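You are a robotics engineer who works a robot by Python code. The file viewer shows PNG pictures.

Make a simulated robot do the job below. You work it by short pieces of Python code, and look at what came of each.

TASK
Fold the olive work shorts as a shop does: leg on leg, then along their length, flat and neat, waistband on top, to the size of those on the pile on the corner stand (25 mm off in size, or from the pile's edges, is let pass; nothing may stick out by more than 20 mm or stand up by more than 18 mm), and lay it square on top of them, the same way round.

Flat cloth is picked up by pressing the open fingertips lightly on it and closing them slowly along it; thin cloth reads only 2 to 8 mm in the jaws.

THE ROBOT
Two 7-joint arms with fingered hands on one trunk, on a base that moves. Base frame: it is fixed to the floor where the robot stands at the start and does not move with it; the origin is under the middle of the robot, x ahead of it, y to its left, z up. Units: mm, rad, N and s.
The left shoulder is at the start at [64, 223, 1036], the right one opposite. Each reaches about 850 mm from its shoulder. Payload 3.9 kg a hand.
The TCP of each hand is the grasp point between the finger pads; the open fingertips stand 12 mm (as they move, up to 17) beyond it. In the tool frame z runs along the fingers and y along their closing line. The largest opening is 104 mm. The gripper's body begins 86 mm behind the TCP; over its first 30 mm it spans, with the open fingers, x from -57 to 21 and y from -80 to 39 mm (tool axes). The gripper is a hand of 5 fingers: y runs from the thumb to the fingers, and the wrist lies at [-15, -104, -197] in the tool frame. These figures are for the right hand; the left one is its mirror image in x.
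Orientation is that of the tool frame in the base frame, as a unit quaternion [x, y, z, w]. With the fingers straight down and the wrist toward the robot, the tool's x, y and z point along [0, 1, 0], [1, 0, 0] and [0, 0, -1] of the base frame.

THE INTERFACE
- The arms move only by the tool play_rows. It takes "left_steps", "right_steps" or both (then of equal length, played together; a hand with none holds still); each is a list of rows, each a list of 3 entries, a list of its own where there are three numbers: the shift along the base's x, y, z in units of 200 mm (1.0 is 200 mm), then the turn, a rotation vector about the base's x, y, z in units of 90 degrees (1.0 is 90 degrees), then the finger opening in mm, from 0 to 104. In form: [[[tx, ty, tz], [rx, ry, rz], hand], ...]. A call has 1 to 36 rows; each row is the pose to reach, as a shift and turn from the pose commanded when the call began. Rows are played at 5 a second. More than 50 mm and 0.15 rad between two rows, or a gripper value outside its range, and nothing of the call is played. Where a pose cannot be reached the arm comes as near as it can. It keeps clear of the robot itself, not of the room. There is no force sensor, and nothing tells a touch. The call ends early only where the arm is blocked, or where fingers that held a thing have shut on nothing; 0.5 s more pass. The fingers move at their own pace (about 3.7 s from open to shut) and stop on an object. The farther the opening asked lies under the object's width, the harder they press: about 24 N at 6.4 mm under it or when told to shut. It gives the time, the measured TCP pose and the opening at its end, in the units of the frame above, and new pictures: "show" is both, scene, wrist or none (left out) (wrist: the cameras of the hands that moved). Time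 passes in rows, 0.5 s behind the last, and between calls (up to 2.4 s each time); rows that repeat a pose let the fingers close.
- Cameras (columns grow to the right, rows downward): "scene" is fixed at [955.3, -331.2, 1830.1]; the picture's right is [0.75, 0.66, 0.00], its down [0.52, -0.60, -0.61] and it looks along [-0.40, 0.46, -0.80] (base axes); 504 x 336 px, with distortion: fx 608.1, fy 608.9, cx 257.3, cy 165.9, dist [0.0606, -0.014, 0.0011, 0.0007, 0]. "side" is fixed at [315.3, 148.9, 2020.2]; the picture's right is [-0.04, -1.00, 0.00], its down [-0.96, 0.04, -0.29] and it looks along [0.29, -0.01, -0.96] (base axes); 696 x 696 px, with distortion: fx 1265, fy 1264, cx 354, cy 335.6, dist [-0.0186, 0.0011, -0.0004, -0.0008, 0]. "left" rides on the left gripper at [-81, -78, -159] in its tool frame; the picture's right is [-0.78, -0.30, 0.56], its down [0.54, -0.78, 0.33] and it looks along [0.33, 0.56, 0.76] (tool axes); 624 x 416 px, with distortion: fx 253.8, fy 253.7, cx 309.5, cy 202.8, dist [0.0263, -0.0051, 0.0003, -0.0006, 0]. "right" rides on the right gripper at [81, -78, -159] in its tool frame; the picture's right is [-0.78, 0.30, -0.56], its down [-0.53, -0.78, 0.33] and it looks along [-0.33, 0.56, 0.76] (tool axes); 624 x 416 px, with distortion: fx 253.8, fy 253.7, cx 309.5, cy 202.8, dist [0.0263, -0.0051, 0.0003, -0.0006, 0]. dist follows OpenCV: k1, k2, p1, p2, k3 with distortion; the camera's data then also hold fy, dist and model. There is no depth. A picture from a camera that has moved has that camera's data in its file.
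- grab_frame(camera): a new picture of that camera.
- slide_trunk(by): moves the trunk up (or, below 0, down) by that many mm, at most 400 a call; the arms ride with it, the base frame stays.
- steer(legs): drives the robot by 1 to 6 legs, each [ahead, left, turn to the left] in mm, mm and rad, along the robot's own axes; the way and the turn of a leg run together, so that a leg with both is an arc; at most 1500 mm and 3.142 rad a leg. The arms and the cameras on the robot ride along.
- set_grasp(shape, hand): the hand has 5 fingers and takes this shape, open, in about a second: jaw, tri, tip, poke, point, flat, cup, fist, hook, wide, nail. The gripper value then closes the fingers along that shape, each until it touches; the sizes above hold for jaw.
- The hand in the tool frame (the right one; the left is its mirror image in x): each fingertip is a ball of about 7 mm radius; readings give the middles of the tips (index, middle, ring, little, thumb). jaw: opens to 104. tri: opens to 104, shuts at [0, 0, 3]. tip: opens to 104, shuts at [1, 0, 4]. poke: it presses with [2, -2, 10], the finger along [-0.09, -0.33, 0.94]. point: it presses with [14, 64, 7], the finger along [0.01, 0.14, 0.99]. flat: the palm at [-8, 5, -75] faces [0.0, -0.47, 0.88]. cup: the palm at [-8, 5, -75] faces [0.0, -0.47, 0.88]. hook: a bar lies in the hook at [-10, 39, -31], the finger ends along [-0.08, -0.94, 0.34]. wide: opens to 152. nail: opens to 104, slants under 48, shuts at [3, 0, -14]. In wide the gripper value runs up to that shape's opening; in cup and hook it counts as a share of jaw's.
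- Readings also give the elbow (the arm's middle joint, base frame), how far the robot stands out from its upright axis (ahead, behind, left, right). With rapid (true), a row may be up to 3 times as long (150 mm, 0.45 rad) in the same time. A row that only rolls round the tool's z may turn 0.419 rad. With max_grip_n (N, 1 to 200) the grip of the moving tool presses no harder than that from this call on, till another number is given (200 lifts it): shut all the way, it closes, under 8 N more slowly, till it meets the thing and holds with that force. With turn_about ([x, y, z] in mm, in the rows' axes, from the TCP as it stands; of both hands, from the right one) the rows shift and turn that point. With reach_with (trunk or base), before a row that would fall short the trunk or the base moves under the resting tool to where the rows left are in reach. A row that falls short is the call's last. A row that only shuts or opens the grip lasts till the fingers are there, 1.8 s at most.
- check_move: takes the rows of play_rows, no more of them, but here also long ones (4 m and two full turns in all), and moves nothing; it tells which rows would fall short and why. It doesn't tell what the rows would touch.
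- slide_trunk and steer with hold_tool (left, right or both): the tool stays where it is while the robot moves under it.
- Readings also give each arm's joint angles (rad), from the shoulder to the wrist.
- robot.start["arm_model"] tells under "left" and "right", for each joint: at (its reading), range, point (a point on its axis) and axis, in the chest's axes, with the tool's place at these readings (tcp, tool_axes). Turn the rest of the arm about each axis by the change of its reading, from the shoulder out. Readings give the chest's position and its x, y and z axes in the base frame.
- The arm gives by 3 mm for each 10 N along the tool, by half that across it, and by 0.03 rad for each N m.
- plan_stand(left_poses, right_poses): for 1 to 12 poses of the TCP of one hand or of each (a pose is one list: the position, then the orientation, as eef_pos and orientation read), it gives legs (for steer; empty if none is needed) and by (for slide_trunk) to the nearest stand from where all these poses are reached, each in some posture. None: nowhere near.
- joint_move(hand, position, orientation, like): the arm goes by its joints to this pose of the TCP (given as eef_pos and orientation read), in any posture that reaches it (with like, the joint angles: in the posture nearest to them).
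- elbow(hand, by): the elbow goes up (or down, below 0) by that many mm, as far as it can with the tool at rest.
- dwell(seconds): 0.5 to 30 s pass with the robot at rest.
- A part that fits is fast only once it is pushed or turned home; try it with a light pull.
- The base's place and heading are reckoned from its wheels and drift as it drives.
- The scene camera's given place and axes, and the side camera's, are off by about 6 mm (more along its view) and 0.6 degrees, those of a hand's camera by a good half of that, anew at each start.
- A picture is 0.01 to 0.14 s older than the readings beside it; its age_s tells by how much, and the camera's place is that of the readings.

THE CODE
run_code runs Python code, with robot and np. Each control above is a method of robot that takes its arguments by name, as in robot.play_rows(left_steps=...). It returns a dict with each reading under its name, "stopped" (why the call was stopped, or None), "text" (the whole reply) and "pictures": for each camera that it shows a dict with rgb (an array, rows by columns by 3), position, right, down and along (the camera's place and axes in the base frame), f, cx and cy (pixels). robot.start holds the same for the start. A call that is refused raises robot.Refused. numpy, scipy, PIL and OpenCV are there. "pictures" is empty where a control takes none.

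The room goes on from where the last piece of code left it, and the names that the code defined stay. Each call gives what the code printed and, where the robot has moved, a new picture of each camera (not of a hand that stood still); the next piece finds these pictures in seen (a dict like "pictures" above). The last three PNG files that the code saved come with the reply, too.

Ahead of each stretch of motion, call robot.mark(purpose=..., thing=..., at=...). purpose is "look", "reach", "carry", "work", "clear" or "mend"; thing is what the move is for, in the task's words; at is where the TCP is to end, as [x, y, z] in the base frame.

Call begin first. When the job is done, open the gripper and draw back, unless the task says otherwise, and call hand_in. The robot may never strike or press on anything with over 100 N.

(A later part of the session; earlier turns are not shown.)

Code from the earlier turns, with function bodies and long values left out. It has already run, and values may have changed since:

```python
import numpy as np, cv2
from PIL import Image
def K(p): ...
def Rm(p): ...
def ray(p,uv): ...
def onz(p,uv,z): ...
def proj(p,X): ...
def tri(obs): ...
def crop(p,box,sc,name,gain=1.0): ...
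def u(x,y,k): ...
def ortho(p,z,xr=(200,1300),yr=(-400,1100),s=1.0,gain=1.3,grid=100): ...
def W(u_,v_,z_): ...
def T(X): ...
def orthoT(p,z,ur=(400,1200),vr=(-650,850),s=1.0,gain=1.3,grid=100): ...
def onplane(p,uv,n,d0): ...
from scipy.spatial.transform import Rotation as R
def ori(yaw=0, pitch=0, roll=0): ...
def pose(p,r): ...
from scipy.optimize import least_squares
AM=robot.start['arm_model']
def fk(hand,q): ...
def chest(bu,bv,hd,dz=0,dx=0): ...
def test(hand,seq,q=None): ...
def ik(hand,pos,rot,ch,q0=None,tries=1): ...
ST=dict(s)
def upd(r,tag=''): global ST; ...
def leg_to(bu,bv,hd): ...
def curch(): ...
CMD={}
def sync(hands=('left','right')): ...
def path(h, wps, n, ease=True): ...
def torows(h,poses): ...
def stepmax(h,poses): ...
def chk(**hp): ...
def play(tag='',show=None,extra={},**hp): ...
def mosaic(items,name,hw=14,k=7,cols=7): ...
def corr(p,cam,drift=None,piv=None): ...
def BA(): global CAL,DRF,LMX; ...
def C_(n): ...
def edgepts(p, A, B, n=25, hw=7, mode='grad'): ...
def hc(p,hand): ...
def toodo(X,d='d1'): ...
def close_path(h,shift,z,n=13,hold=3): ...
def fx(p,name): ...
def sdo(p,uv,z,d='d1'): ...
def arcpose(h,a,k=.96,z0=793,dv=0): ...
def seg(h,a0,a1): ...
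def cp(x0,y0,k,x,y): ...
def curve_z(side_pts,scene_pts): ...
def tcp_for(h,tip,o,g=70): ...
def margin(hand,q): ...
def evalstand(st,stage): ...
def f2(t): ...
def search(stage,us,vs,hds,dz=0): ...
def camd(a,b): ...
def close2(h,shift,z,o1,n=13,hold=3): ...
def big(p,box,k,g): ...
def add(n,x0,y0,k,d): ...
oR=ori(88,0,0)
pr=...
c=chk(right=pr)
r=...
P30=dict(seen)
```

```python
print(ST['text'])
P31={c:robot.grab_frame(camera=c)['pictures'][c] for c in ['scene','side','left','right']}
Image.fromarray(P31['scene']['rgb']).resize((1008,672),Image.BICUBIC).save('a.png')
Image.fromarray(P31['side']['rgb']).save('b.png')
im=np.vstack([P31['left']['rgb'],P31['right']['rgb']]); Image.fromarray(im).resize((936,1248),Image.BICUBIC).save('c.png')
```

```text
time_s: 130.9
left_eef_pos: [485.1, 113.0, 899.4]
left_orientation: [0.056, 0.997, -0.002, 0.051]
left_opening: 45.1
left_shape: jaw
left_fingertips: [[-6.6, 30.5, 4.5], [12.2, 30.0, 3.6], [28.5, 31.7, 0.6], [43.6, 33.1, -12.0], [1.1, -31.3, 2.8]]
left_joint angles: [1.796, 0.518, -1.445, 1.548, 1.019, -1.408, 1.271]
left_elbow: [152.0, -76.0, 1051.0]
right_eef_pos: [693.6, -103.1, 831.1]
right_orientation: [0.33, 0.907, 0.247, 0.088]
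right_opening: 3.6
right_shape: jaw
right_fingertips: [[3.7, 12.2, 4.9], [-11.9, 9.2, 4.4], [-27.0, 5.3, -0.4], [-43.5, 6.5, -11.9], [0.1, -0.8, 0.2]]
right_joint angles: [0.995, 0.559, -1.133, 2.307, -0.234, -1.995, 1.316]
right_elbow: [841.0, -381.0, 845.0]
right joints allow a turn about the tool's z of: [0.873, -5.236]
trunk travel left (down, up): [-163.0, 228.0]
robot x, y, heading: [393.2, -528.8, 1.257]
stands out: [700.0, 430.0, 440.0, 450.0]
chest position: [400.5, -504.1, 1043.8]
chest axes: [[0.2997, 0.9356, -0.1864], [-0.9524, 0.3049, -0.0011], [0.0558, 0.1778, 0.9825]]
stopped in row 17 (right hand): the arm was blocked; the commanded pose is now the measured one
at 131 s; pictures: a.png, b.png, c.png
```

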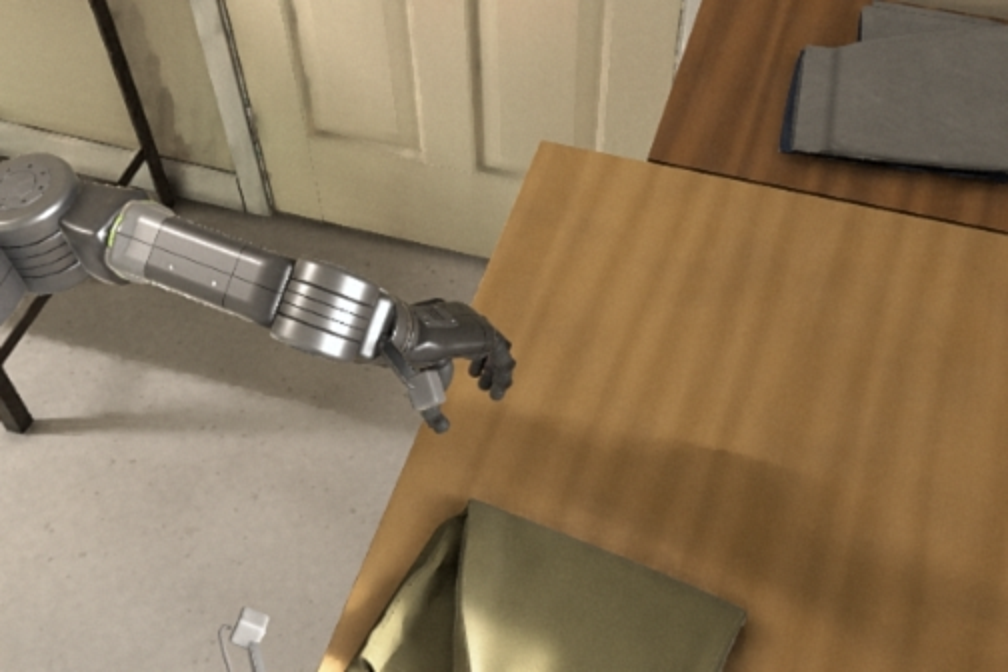

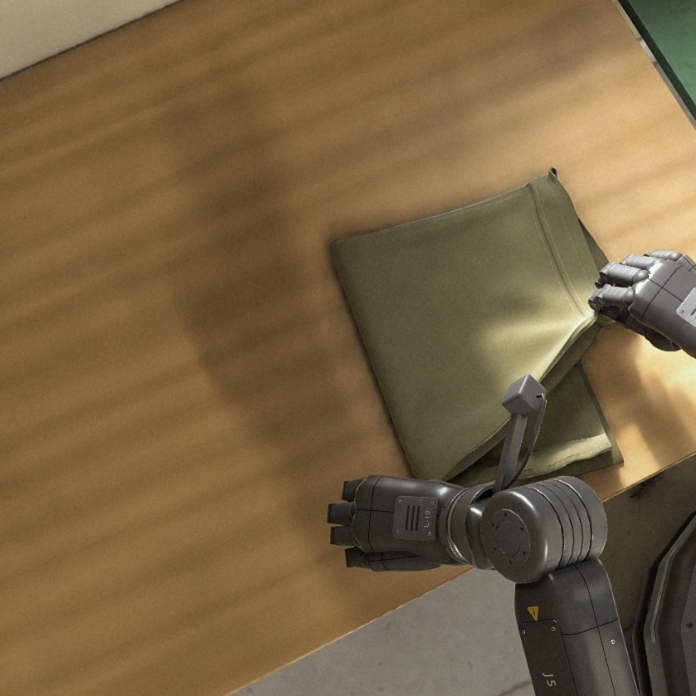

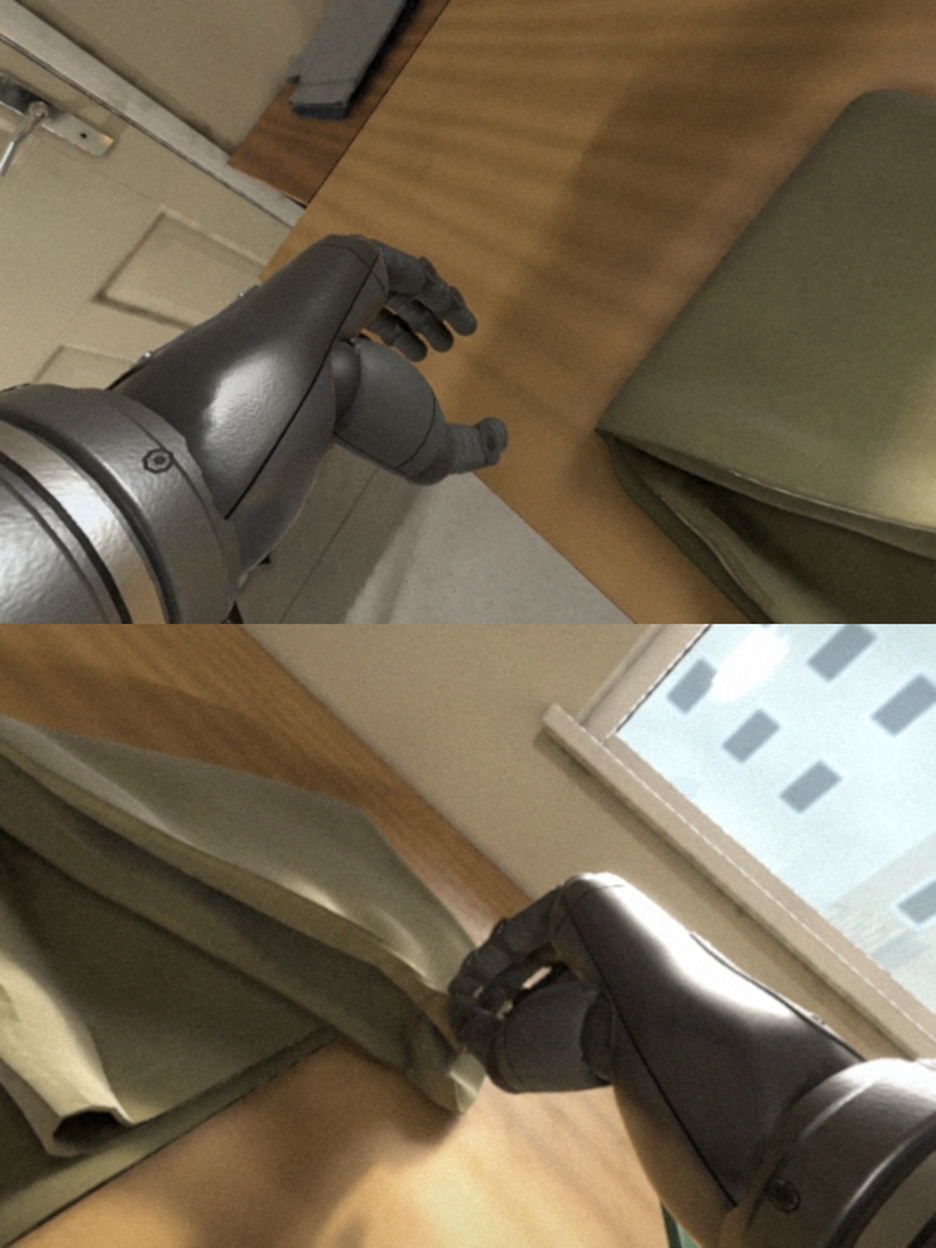

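```python
sync()
print(AM['right']['range'], AM['left']['range'])
ch=curch()
q0=np.array(ST['right_joint angles'])
for o in [(25,30),(30,25),(35,20),(40,15),(45,10),(25,15),(25,0),(35,0),(50,0),(50,20)]:
    e,q,el,wr=ik('right',W(594,-380,820),ori(*o),ch,q0)
    print(o,'err %.1f'%e,np.round(q,2),el.round(),wr.round())
im=orthoT(fx(P31['side'],'side'),790,(400,850),(-500,-80),2.0,1.3,50); Image.fromarray(im).save('a.png')
```

```text
[[-1.15192, 2.96706], [-0.40143, 2.56563], [-2.56563, 2.56563], [0.03491, 2.51327], [-2.86234, 2.86234], [-2.00713, 2.00713], [-3.00197, 3.00197]] [[-1.15192, 2.96706], [-0.40143, 2.56563], [-2.56563, 2.56563], [0.03491, 2.51327], [-2.86234, 2.86234], [-2.00713, 2.00713], [-3.00197, 3.00197]]
(25, 30) err 0.0 [ 0.43  0.11 -0.58  2.3  -0.71 -1.66  0.67] [ 441. -688.  724.] [ 429. -474.  938.]
(30, 25) err 0.1 [ 0.58  0.3  -0.64  2.33 -0.42 -1.8   0.79] [ 512. -697.  751.] [ 447. -482.  954.]
(35, 20) err 0.1 [ 1.48  0.78 -1.55  2.33  0.33 -1.76  1.68] [ 678. -705.  971.] [ 467. -487.  970.]
(40, 15) err 0.0 [ 1.37  0.82 -1.36  2.32  0.41 -1.68  1.5 ] [ 674. -725.  951.] [ 487. -489.  983.]
(45, 10) err 0.0 [ 1.31  0.84 -1.23  2.29  0.54 -1.6   1.34] [ 673. -736.  943.] [ 508. -488.  996.]
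(25, 15) err 0.0 [ 1.83  0.66 -1.86  2.25  0.65 -1.76  2.02] [ 676. -662. 1052.] [ 463. -458.  983.]
(25, 0) err 0.0 [ 1.74  0.73 -1.62  2.14  0.9  -1.68  1.8 ] [ 681. -684. 1032.] [ 506. -438. 1017.]
(35, 0) err 0.0 [ 1.58  0.79 -1.44  2.17  0.82 -1.65  1.55] [ 682. -706.  997.] [ 517. -452. 1017.]
(50, 0) err 0.0 [ 1.35  0.84 -1.17  2.18  0.79 -1.56  1.17] [ 675. -732.  952.] [ 538. -470. 1017.]
(50, 20) err 0.0 [ 1.06  0.87 -1.08  2.37  0.27 -1.51  1.22] [ 656. -767.  901.] [ 499. -517.  970.]
at 131 s; pictures: a.png
```

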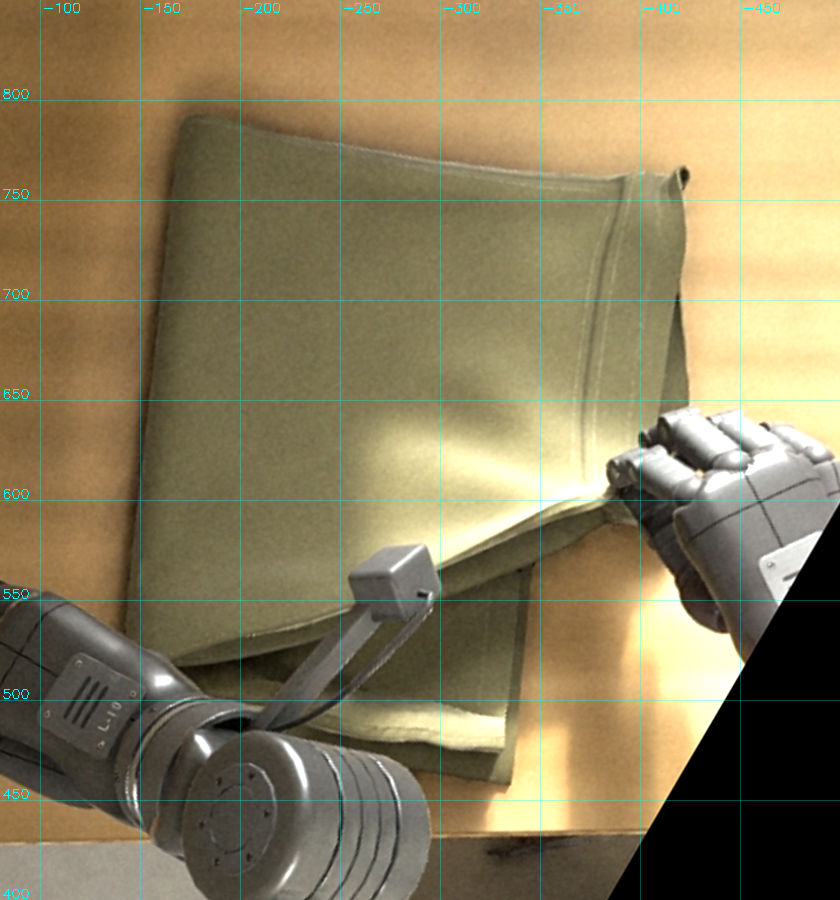

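```python
def simq(hand,rows,q,ch):
    c,A=ch; q=np.array(q,float); out=[]
    lo,hi=np.array(AM[hand]['range']).T
    p0,R0_,_=fk(hand,q); 
    for (pos,rot,g) in rows:
        pl=A.T@(np.array(pos)-c); Rl=A.T@rot.as_matrix(); qs=q.copy()
        def f(x):
            p,Rq,_=fk(hand,x)
            return np.r_[p-pl,200*R.from_matrix(Rq@Rl.T).as_rotvec(),1.0*(x-qs)]
        r=least_squares(f,np.clip(q,lo+.011,hi-.011),bounds=(lo+.01,hi-.01)); q=r.x
        _,_,pts=fk(hand,q); out.append((np.linalg.norm(r.fun[:6]),q.copy(),T(c+A@pts[3])))
    return out
for o in [(38,15),(30,10),(25,10),(45,15)]:
    pr=path('right',[((594,-378,824),ori(*o),0)],5)
    print(o,[(round(e,1),el.round().tolist(),round(q[5],2)) for e,q,el in simq('right',pr,q0,ch)])
```

```text
(38, 15) [(np.float64(0.0), [620.0, -690.0, 846.0], np.float64(-1.97)), (np.float64(0.0), [624.0, -697.0, 850.0], np.float64(-1.93)), (np.float64(0.0), [627.0, -704.0, 853.0], np.float64(-1.89)), (np.float64(0.0), [631.0, -710.0, 857.0], np.float64(-1.86)), (np.float64(0.0), [632.0, -714.0, 859.0], np.float64(-1.83))]
(30, 10) [(np.float64(0.0), [619.0, -686.0, 845.0], np.float64(-1.99)), (np.float64(0.0), [619.0, -686.0, 847.0], np.float64(-1.99)), (np.float64(0.0), [620.0, -685.0, 848.0], np.float64(-1.99)), (np.float64(0.0), [621.0, -684.0, 850.0], np.float64(-2.0)), (np.float64(0.0), [624.0, -684.0, 853.0], np.float64(-2.0))]
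(25, 10) [(np.float64(0.0), [612.0, -684.0, 837.0], np.float64(-2.0)), (np.float64(0.0), [583.0, -679.0, 806.0], np.float64(-2.0)), (np.float64(0.0), [535.0, -662.0, 773.0], np.float64(-2.0)), (np.float64(0.0), [491.0, -639.0, 755.0], np.float64(-2.0)), (np.float64(0.0), [463.0, -621.0, 751.0], np.float64(-2.0))]
(45, 15) [(np.float64(0.0), [622.0, -694.0, 848.0], np.float64(-1.95)), (np.float64(0.0), [627.0, -706.0, 853.0], np.float64(-1.88)), (np.float64(0.0), [633.0, -719.0, 860.0], np.float64(-1.81)), (np.float64(0.0), [638.0, -729.0, 866.0], np.float64(-1.74)), (np.float64(0.0), [641.0, -736.0, 870.0], np.float64(-1.7))]
at 131 s; pictures: none, as the robot has not moved
```

```python
robot.mark(purpose='mend',thing='olive work shorts (waistband corner)',at=W(594,-379,828).tolist())
pr=path('right',[((594,-379,829),ori(40,15),0)],5)
r=play('unpitch',right=pr)
if not r['stopped']:
    r=robot.elbow(hand='right',by=130); upd(r,'elbow'); print(r['text'][-300:])
```

```text
unpitch stopped: None t 132.3 base [ 148.74 -641.94] hd 48.5
   left [490.95 -90.96 900.2 ] open 45.1 q [1.798, 0.518, -1.445, 1.55, 1.019, -1.41, 1.271] elbow [ 109. -130. 1052.]
   right [ 594.25 -379.55  828.8 ] open 3.5 q [0.988, 0.675, -0.89, 2.335, 0.262, -1.815, 1.157] elbow [ 635. -719.  862.]
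    right meas-cmd [ 0.25 -0.55 -0.2 ] rot 0.002 tips [[3.7, 12.2, 4.9], [-12.3, 9.4, 3.2], [-27.0, 5.3, -0.4], [-43.5, 6.5, -11.9], [0.1, -0.8, 0.2]]
elbow stopped: None t 133.7 base [ 148.74 -641.94] hd 48.5
   left [490.95 -90.96 899.8 ] open 45.1 q [1.796, 0.518, -1.445, 1.55, 1.019, -1.41, 1.271] elbow [ 109. -130. 1052.]
   right [ 594.62 -378.95  828.4 ] open 3.5 q [1.545, 0.836, -1.515, 2.334, 0.485, -1.642, 1.599] elbow [ 682. -721.  989.]

right_elbow: [914.0, -388.0, 989.0]
trunk travel left (down, up): [-163.0, 228.0]
robot x, y, heading: [393.3, -528.7, 1.258]
stands out: [700.0, 430.0, 440.0, 520.0]
chest position: [402.1, -503.4, 1043.9]
chest axes: [[0.2992, 0.9356, -0.1873], [-0.9525, 0.3046, 0.0002], [0.0572, 0.1783, 0.9823]]
at 134 s; pictures: scene, right, side
```

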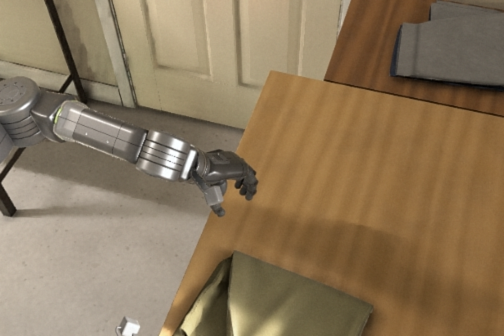

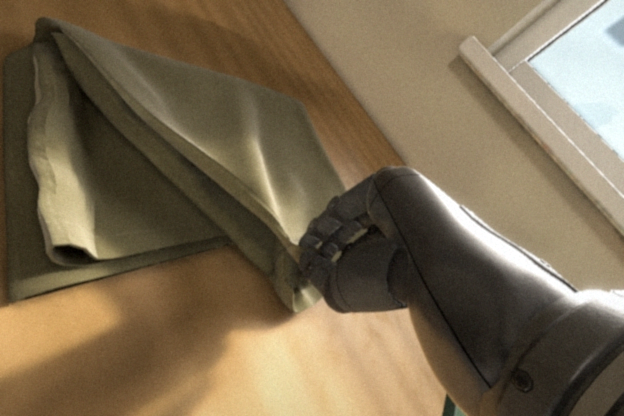

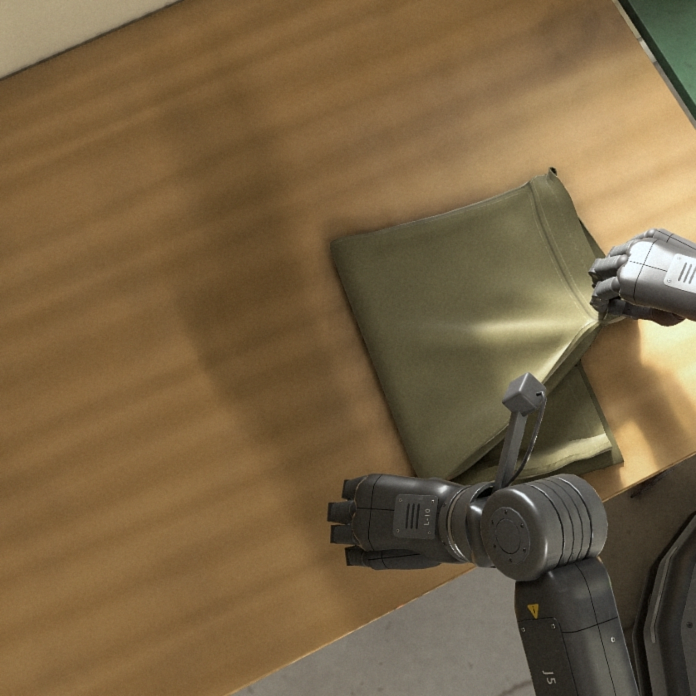

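```python
P32=dict(seen); sync()
crop(P32['right'],(200,170,400,330),5,'a.png',1.3)
crop(P32['side'],(500,150,680,380),5,'b.png',1.2)
```

```text
at 134 s; pictures: a.png, b.png
```

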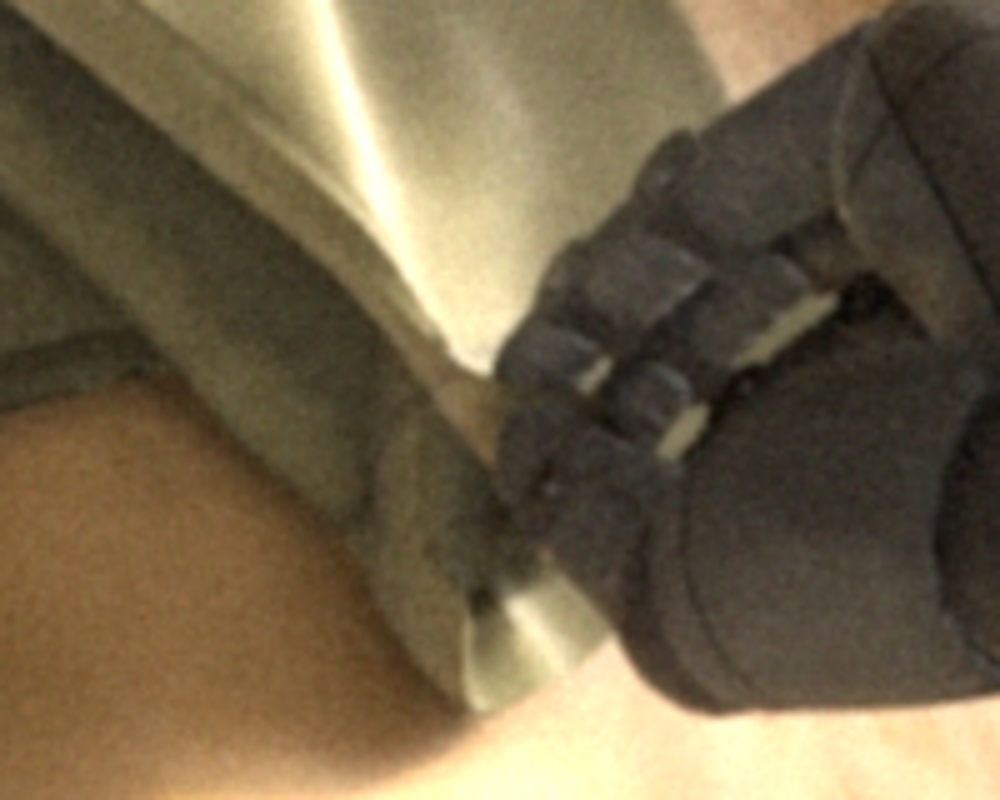

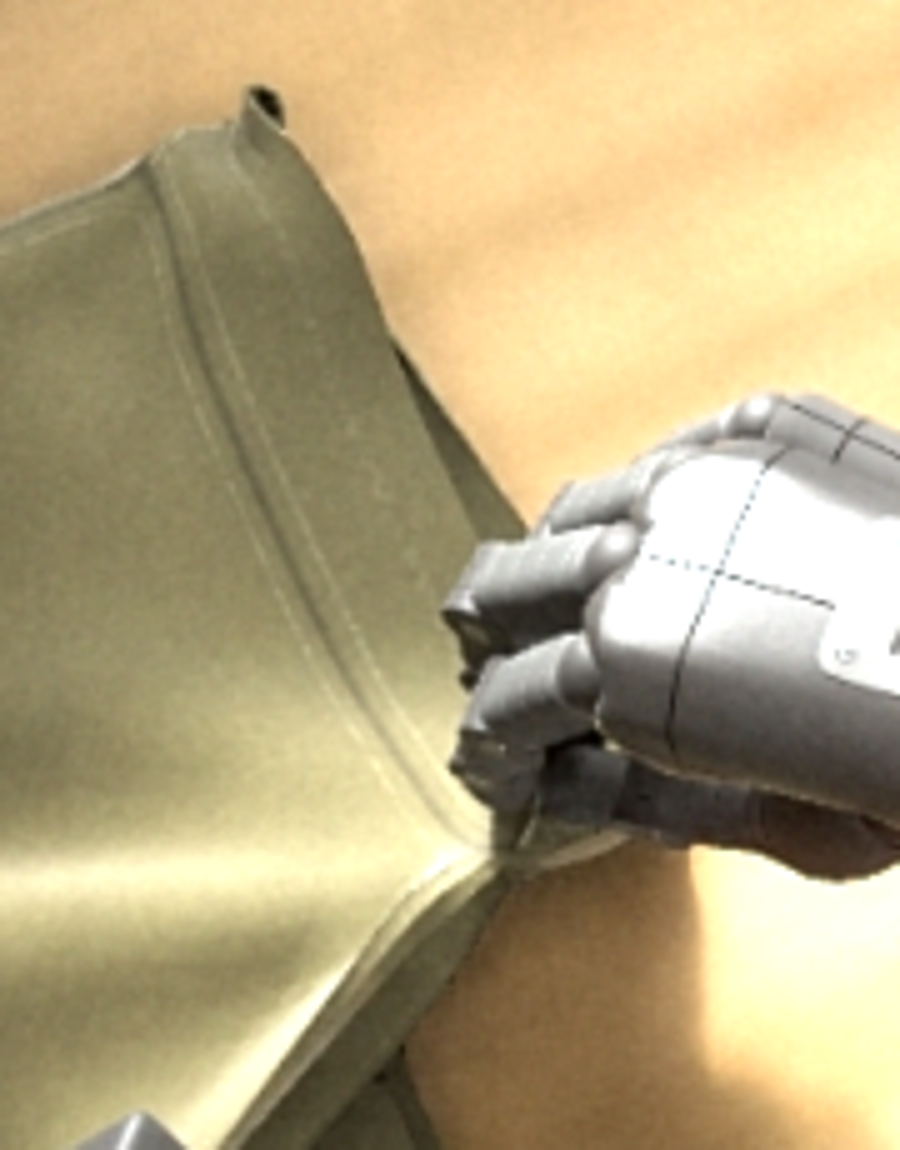

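```python
robot.mark(purpose='clear',thing='olive work shorts (waistband corner)',at=W(585,-440,900).tolist())
pr=path('right',[((589,-382,813),ori(40,10),0,3),((589,-383,813),ori(40,10),30,8),((587,-400,845),ori(45,5),40,11),((590,-440,900),ori(55,0),48,15)],15,ease=False)
print([(round(e,1),el.round().tolist(),round(q[5],2)) for e,q,el in simq('right',pr,ST['right_joint angles'],curch())][::3])
r=play('release',right=pr)
```

```text
[(np.float64(0.0), [683.0, -719.0, 986.0], np.float64(-1.63)), (np.float64(0.0), [683.0, -718.0, 985.0], np.float64(-1.62)), (np.float64(0.0), [683.0, -719.0, 985.0], np.float64(-1.62)), (np.float64(0.0), [686.0, -734.0, 999.0], np.float64(-1.58)), (np.float64(0.0), [687.0, -767.0, 1023.0], np.float64(-1.52))]
release stopped: None t 138.1 base [ 148.74 -641.94] hd 48.5
   left [491.18 -91.17 899.8 ] open 45.1 q [1.798, 0.518, -1.445, 1.548, 1.019, -1.412, 1.271] elbow [ 109. -130. 1051.]
   right [ 589.5  -440.12  900.3 ] open 46.8 q [1.735, 1.075, -1.292, 2.342, 1.161, -1.496, 1.138] elbow [ 682. -797. 1039.]
    right meas-cmd [-0.5  -0.12  0.3 ] rot 0.007 tips [[5.9, 30.4, 3.5], [-10.7, 31.2, 3.7], [-28.0, 31.1, 0.2], [-42.9, 33.7, -12.3], [0.0, -32.3, 3.0]]
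at 138 s; pictures: scene, right, side
```

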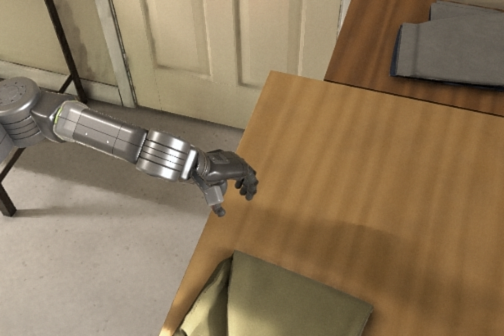

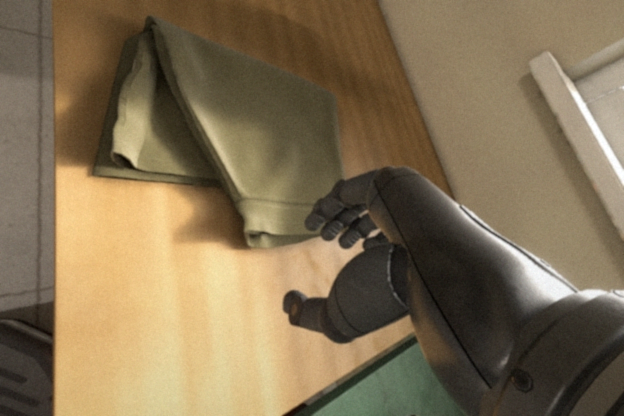

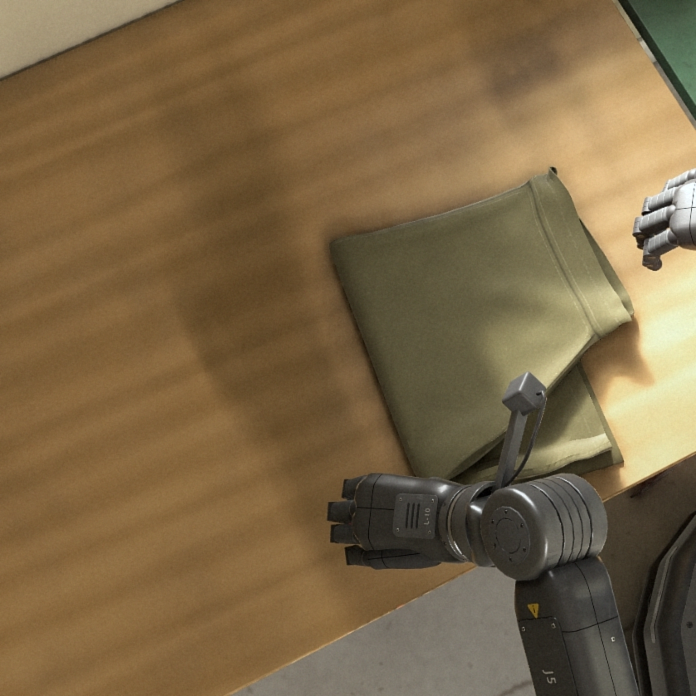

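```python
P33=dict(seen)
crop(P33['right'],(70,0,370,270),4,'a.png',1.2)
im=orthoT(fx(P33['side'],'side'),792,(400,850),(-500,-80),2.2,1.3,50); Image.fromarray(im).save('b.png')
P33['left']=robot.grab_frame(camera='left')['pictures']['left']
crop(P33['left'],(370,30,624,416),3,'c.png',1.6)
```

```text
at 138 s; pictures: a.png, b.png, c.png
```

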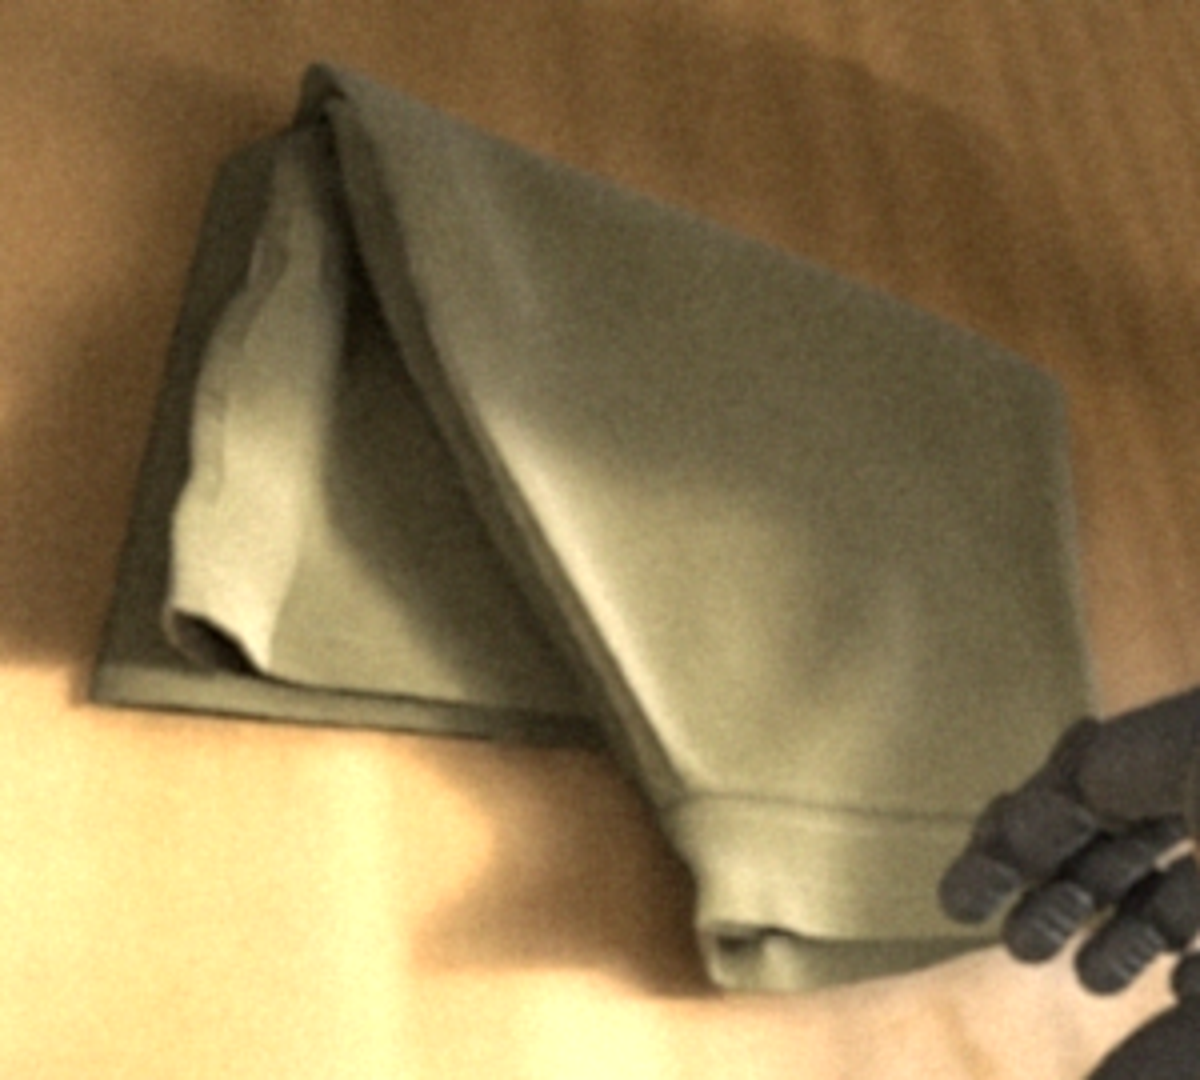

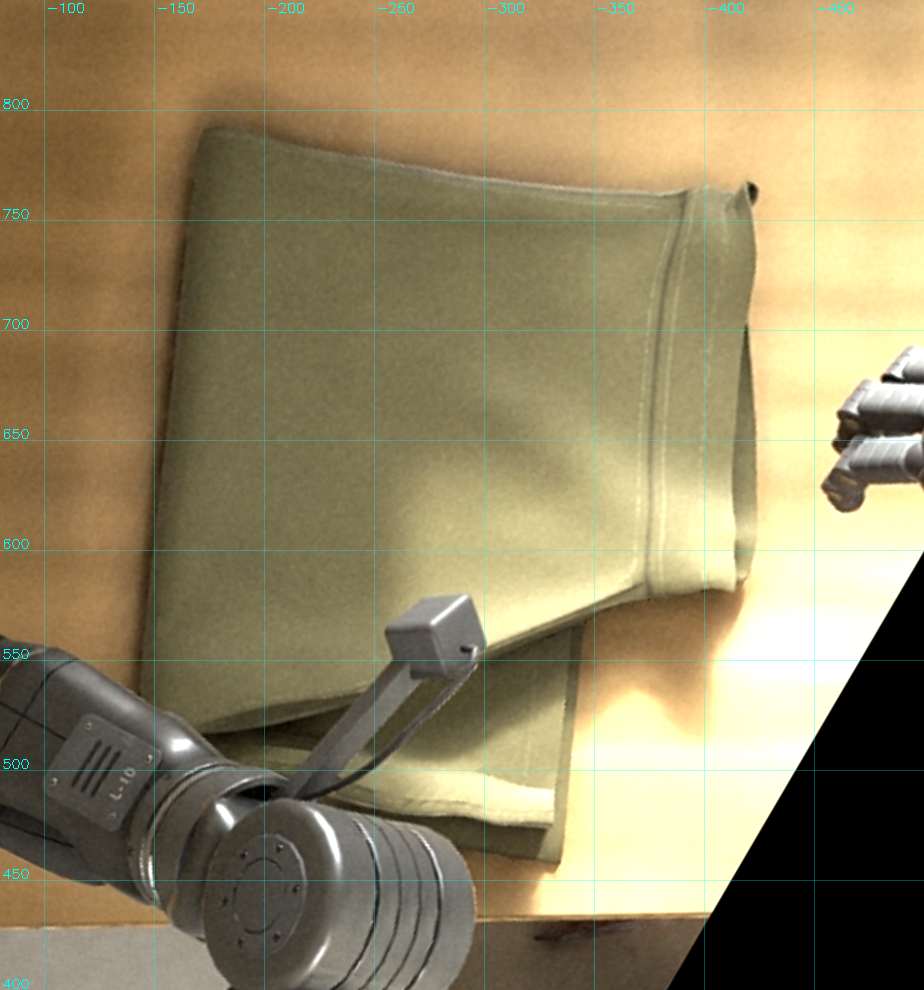

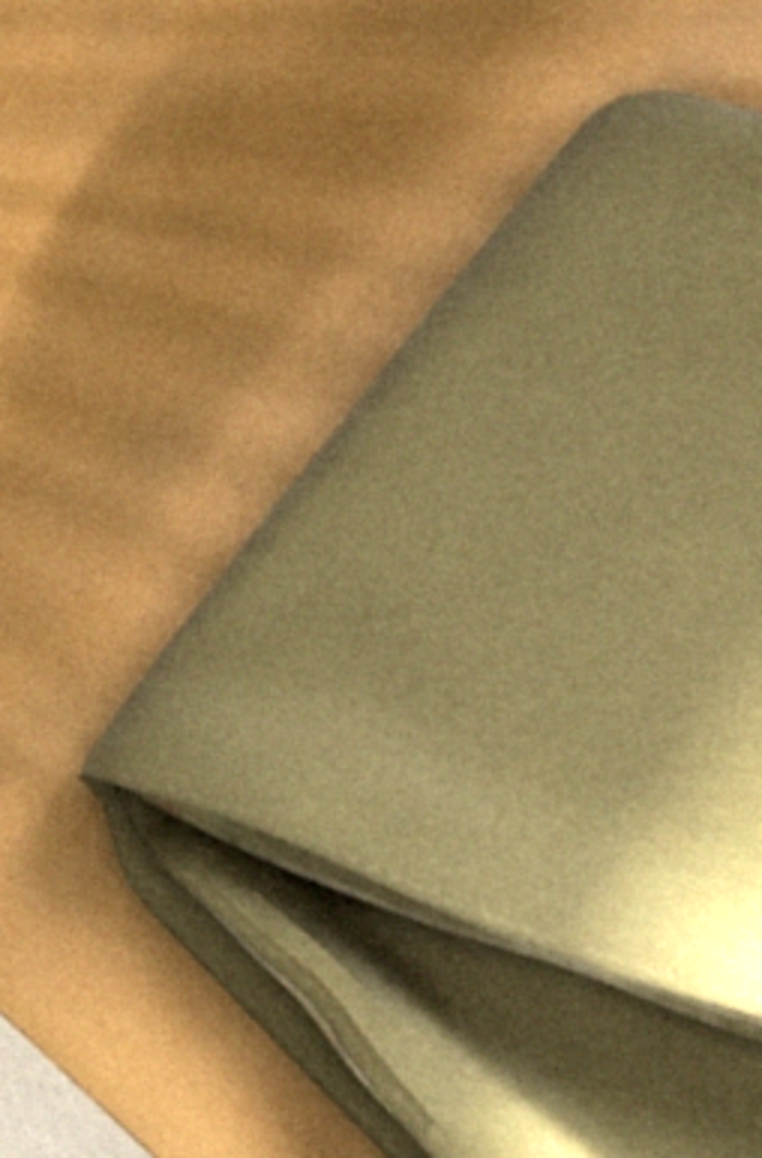

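```python
def shifted(p,du,dv,dz=0):
    q=dict(p); q['position']=np.array(p['position'],float)+W(du,dv,dz); return q
S=shifted(fx(P33['side'],'side'),-7,14); Rr=hc(P33['right'],'right'); Lf=hc(P33['left'],'left')
def sidepix(px,py,z=792,s=2.2,u1=850,v1=-80): return proj(fx(P33['side'],'side'),W(u1-py/s,v1-px/s,z))
def rp(x,y): return (70+(x+.5)/4-.5,(y+.5)/4-.5)
for nm,a,b in [('hem bottom corner',(559,862),(93,703)),('waist top corner',(735,590),(700,928)),('waist lower corner',(745,578),(722,988)),('seam end',(648,596),(672,805)),('top leg corner',(553,826),(168,612)),('top leg bend',(554,790),(268,668))]:
    X,e=tri([(S,sidepix(*a)),(Rr,rp(*b))]); print(nm,T(X).round(1),e)
def lp(x,y): return (370+(x+.5)/3-.5,30+(y+.5)/3-.5)
X,e=tri([(Lf,lp(82,777)),(Rr,rp(318,66))]); print('nose outer',T(X).round(1),e)
print(T(onz(Lf,lp(135,895),782)),T(onz(Rr,rp(218,165),782)))
```

```text
hem bottom corner [ 454.7 -324.8  773.8] [1.9, 1.9]
waist top corner [ 574.9 -395.6  809.6] [3.5, 3.5]
waist lower corner [ 585.4 -407.8  789.8] [5.0, 5.0]
seam end [ 574.3 -359.   801.5] [4.1, 4.1]
top leg corner [ 468.8 -314.4  801.6] [2.2, 2.2]
top leg bend [ 486.9 -319.2  786.7] [2.3, 2.3]
nose outer [ 503.2 -134.1  801.2] [2.1, 2.1]
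[ 480.01 -161.28  782.  ] [ 481.84 -161.73  782.  ]
at 138 s; pictures: none, as the robot has not moved
```

```python
St=fx(P33['side'],'side')
print('hem corner true',T(onz(St,sidepix(559,862),782)).round(1),'odo',T(onz(Rr,rp(93,703),782)).round(1))
print('nose outer at z805',T(onz(Lf,lp(82,777),803)).round(1),T(onz(Rr,rp(318,66),803)).round(1))
for nm,px,z in [('curl',(752,190),797),('edge1',(300,708),803),('edge2',(500,645),803),('seam end',(648,596),803),('waist top',(735,590),806)]:
    print(nm,T(onz(St,sidepix(*px),z)).round(1))
for px in [(400,250),(470,420),(560,590),(672,805),(700,928)]: print('R edge',T(onz(Rr,rp(*px),803)).round(1))
for px in [(250,835),(450,925),(760,1025)]: print('L edge',T(onz(Lf,lp(*px),803)).round(1))
ch=curch()
for h,seq in [('right',[((728,-365,800),(55,-15)),((765,-425,794),(55,-15)),((740,-170,860),(90,0))]),('left',[((518,-185,800),(65,-15)),((545,-270,797),(65,-15)),((572,-360,793),(65,-15)),((570,-415,793),(65,-15))])]:
    q=ST[h+'_joint angles']
    for tip,o in seq:
        p=tcp_for(h,tip,ori(*o),70); e,q,el,wr=ik(h,W(*p),ori(*o),ch,q); print(h,p.round(),o,'err %.1f'%e,q.round(2),el.round(),wr.round())
```

```text
hem corner true [ 459.1 -336.9  782. ] odo [ 457.3 -328.   782. ]
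nose outer at z805 [ 501.1 -134.2  803. ] [ 505.1 -136.7  803. ]
curl [ 762.  -420.1  797. ]
edge1 [ 526.6 -214.4  803. ]
edge2 [ 555.  -304.5  803. ]
seam end [ 577.1 -371.1  803. ]
waist top [ 579.2 -409.3  806. ]
R edge [ 522.1 -194.6  803. ]
R edge [ 536.  -247.2  803. ]
R edge [ 554.7 -297.4  803. ]
R edge [ 577.9 -360.3  803. ]
R edge [ 581.1 -395.   803. ]
L edge [ 515.5 -179.3  803. ]
L edge [ 524.5 -222.9  803. ]
L edge [ 541.8 -270.   803. ]
right [ 703. -396.  815.] (55, -15) err 0.0 [ 1.64  0.92 -1.43  1.72  1.26 -1.34  0.7 ] [ 688. -748. 1015.] [ 686. -445. 1032.]
right [ 740. -456.  809.] (55, -15) err 0.0 [ 1.63  1.1  -1.44  1.75  1.31 -1.27  0.57] [ 682. -805. 1018.] [ 723. -505. 1026.]
right [ 737. -212.  864.] (90, 0) err 0.0 [ 1.67  0.46 -1.27  0.95  1.53 -1.11 -0.29] [ 655. -600. 1016.] [ 752. -317. 1061.]
left [ 504. -222.  815.] (65, -15) err 0.0 [ 1.83  0.28 -1.68  1.53  1.26 -1.48  1.57] [ 184. -161. 1057.] [ 469. -261. 1032.]
left [ 531. -307.  812.] (65, -15) err 0.0 [ 1.9   0.08 -1.76  1.53  1.34 -1.46  1.77] [ 236. -199. 1079.] [ 496. -346. 1029.]
left [ 558. -397.  808.] (65, -15) err 0.0 [ 1.89 -0.15 -1.75  1.45  1.36 -1.51  1.9 ] [ 287. -253. 1077.] [ 523. -436. 1025.]
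left [ 556. -452.  808.] (65, -15) err 0.1 [ 1.88 -0.25 -1.72  1.45  1.35 -1.57  2.  ] [ 306. -282. 1071.] [ 521. -491. 1025.]
at 138 s; pictures: none, as the robot has not moved
```

```python
sync()
o=ori(75,-15)
tp=lambda tip,o=o,g=70,h='right': tuple(tcp_for(h,tip,o,g))
pr=path('right',[(tp((725,-370,850)),ori(70,-12),70,6),(tp((750,-376,806)),o,70,10),(tp((753,-392,795)),o,70,12),(tp((758,-410,792)),o,70,15),(tp((759,-414,789.5)),o,70,17),(tp((759,-414,789.5)),o,70,18),(tp((761,-416,830)),o,70,21),((757,-245,890),ori(98,0),50,31)],31,ease=False)
print([(round(e,1),el.round().tolist(),q.round(1).tolist()) for e,q,el in simq('right',pr,ST['right_joint angles'],curch())][::4])
c=chk(right=pr)
print(min(camd(x,(CMD['left']['p'],CMD['left']['r'])) for x in pr))
```

```text
[(np.float64(0.0), [684.0, -797.0, 1035.0], [1.7, 1.1, -1.3, 2.2, 1.2, -1.4, 1.0]), (np.float64(0.0), [687.0, -773.0, 1027.0], [1.7, 1.0, -1.3, 1.8, 1.4, -1.3, 0.5]), (np.float64(0.0), [687.0, -764.0, 1013.0], [1.6, 1.0, -1.3, 1.6, 1.4, -1.3, 0.2]), (np.float64(0.0), [684.0, -785.0, 1007.0], [1.6, 1.0, -1.4, 1.6, 1.4, -1.3, 0.1]), (np.float64(0.0), [682.0, -799.0, 1007.0], [1.6, 1.1, -1.4, 1.7, 1.4, -1.2, 0.1]), (np.float64(0.0), [683.0, -798.0, 1020.0], [1.6, 1.1, -1.3, 1.7, 1.5, -1.3, 0.1]), (np.float64(0.0), [686.0, -777.0, 1022.0], [1.7, 1.0, -1.3, 1.6, 1.6, -1.3, -0.1]), (np.float64(0.0), [684.0, -688.0, 1022.0], [1.7, 0.7, -1.2, 1.2, 1.6, -1.2, -0.3])]
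{'right': (np.float64(36.1), 0.055)}
every row is in reach
right fingertips at the last pose, as now bent (base frame): [[771.0, 102.0, 885.0], [786.0, 111.0, 885.0], [800.0, 120.0, 889.0], [812.0, 129.0, 901.0], [809.0, 51.0, 886.0]]
508
at 138 s; pictures: scene, side
```

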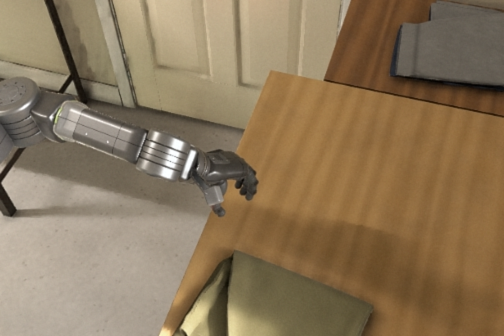

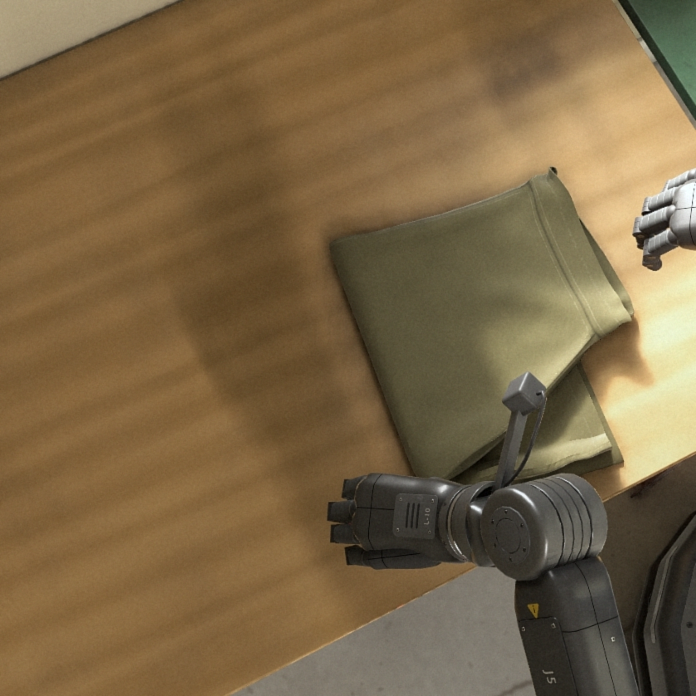

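```python
robot.mark(purpose='mend',thing='curled waistband corner of the olive work shorts',at=W(*tp((759,-414,790))).tolist())
pr=path('right',[(tp((715,-372,860)),ori(70,-12),70,5),(tp((748,-374,815)),o,70,9)],9)
r=play('to curl',right=pr,show='wrist')
P34=dict(r['pictures']); crop(P34['right'],(180,120,400,330),4,'a.png',1.2)
```

```text
to curl stopped: None t 140.5 base [ 148.74 -641.94] hd 48.5
   left [491.35 -91.79 900.4 ] open 45.1 q [1.799, 0.52, -1.443, 1.553, 1.019, -1.414, 1.272] elbow [ 109. -130. 1051.]
   right [ 735.24 -412.01  828.8 ] open 68.8 q [1.627, 0.972, -1.349, 1.611, 1.433, -1.304, 0.171] elbow [ 686. -763. 1015.]
    right meas-cmd [ 0.37 -0.6  -0.93] rot 0.005 tips [[6.6, 42.6, 3.7], [-12.0, 41.8, 3.9], [-28.7, 41.7, 0.0], [-43.0, 44.7, -12.5], [0.2, -42.7, 3.6]]
at 141 s; pictures: scene, right, side, a.png
```

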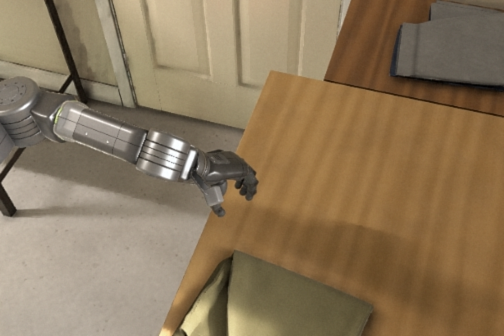

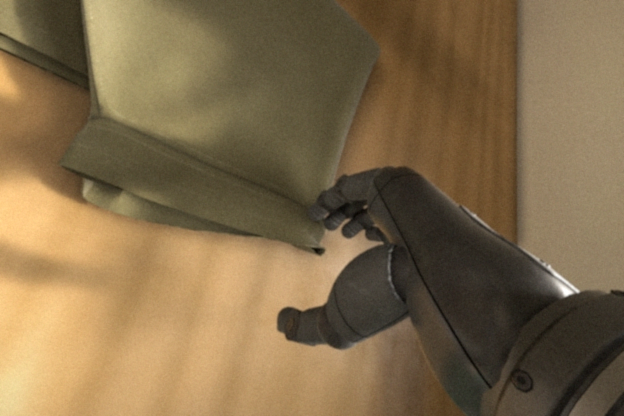

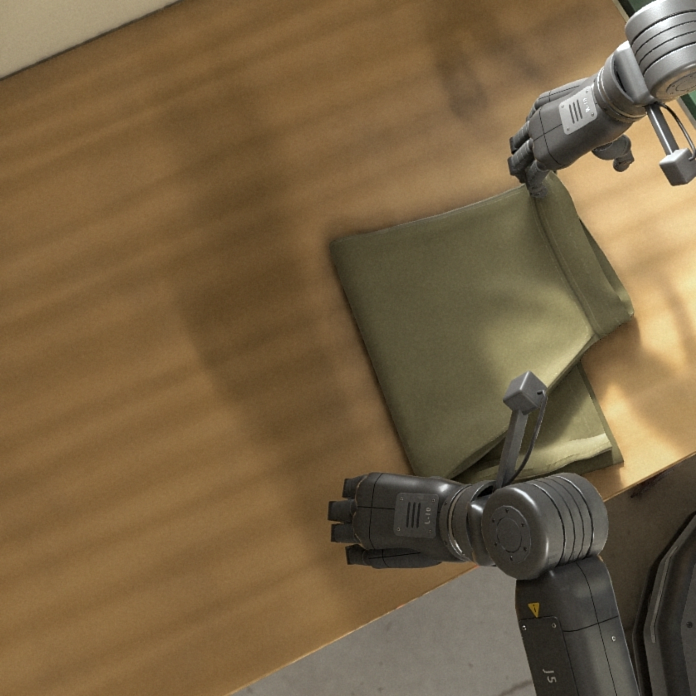

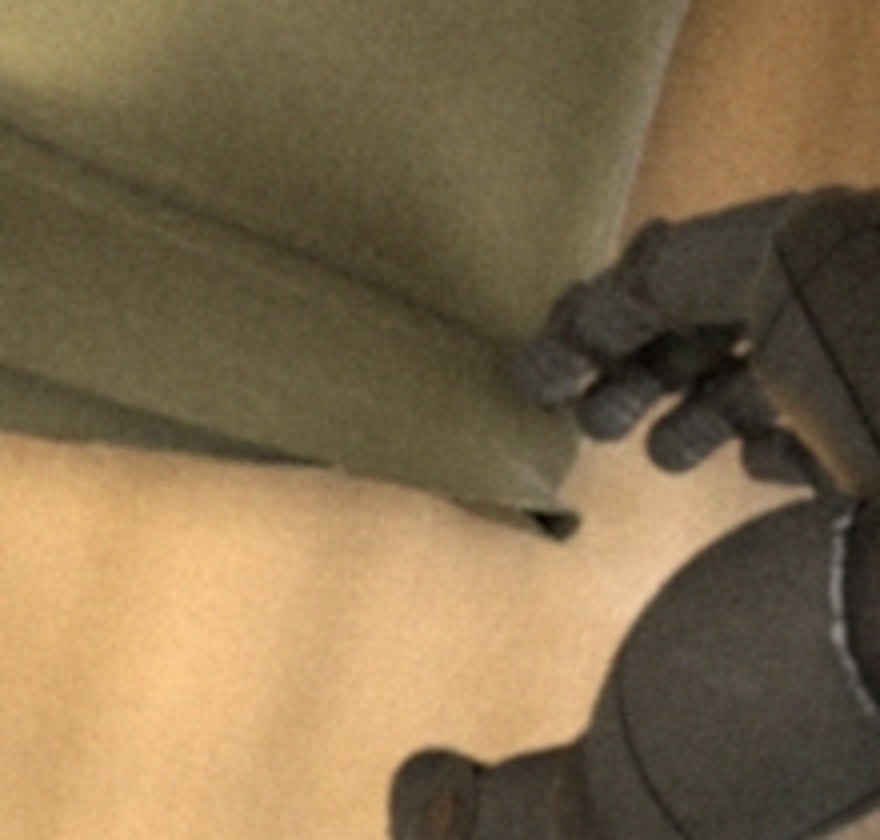

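```python
R4=hc(P34['right'],'right')
S=shifted(fx(P33['side'],'side'),-2,10)
print('curl',[ (T(x[0]).round(1),x[1]) for x in [tri([(S,sidepix(752,190)),(R4,(180+552/4,120+523/4))])]], T(onz(R4,(318,250.5),797)).round(1))
for nm,a,b in [('waist top',rp(700,928),(60,164)),('waist lower',rp(722,988),(83,199)),('seam end',rp(672,805),(91,120))]:
    X,e=tri([(Rr,a),(R4,b)]); print(nm,T(X).round(1),e)
crop(P34['right'],(0,0,200,230),4,'a.png',1.3)
```

```text
curl [(array([ 753.7, -404.5,  809.5]), [2.2, 2.2])] [ 758.4 -402.4  797. ]
waist top [ 578.3 -394.9  809.8] [1.6, 1.6]
waist lower [ 589.2 -408.9  792.3] [1.0, 1.0]
seam end [ 578.6 -360.   801.3] [0.3, 0.3]
at 141 s; pictures: a.png
```

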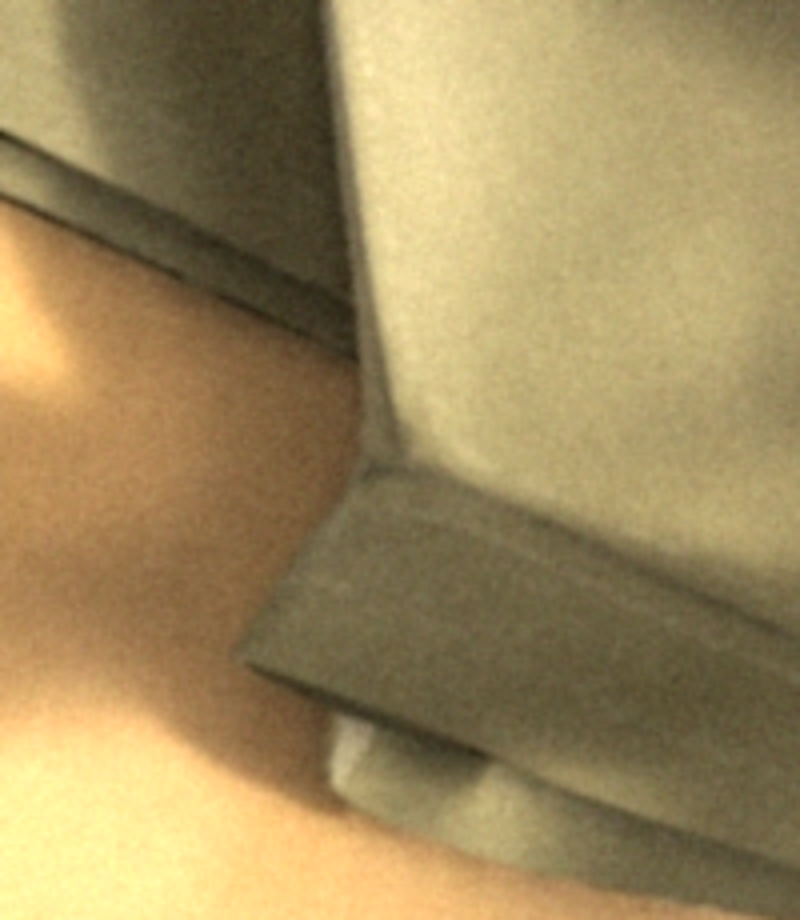

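```python
pr=path('right',[(tp((750,-384,797)),o,70,3),(tp((755,-402,793)),o,70,6),(tp((758,-413,790)),o,70,8),(tp((758,-414,789)),o,70,10),(tp((760,-416,830)),o,70,13),((757,-245,890),ori(98,0),50,22)],22,ease=False)
r=play('curl',right=pr)
```

```text
curl stopped: None t 146.0 base [ 148.74 -641.94] hd 48.5
   left [491.06 -91.44 900.3 ] open 45.1 q [1.799, 0.52, -1.443, 1.555, 1.019, -1.414, 1.274] elbow [ 108. -130. 1052.]
   right [ 757.75 -245.61  888.5 ] open 50.2 q [1.698, 0.527, -1.222, 0.93, 1.642, -1.22, -0.517] elbow [ 663. -620. 1026.]
    right meas-cmd [ 0.75 -0.61 -1.5 ] rot 0.002 tips [[6.1, 32.1, 4.2], [-11.0, 32.0, 3.8], [-27.4, 32.9, 0.5], [-41.6, 35.6, -11.8], [-0.1, -32.9, 1.8]]
at 146 s; pictures: scene, right, side
```

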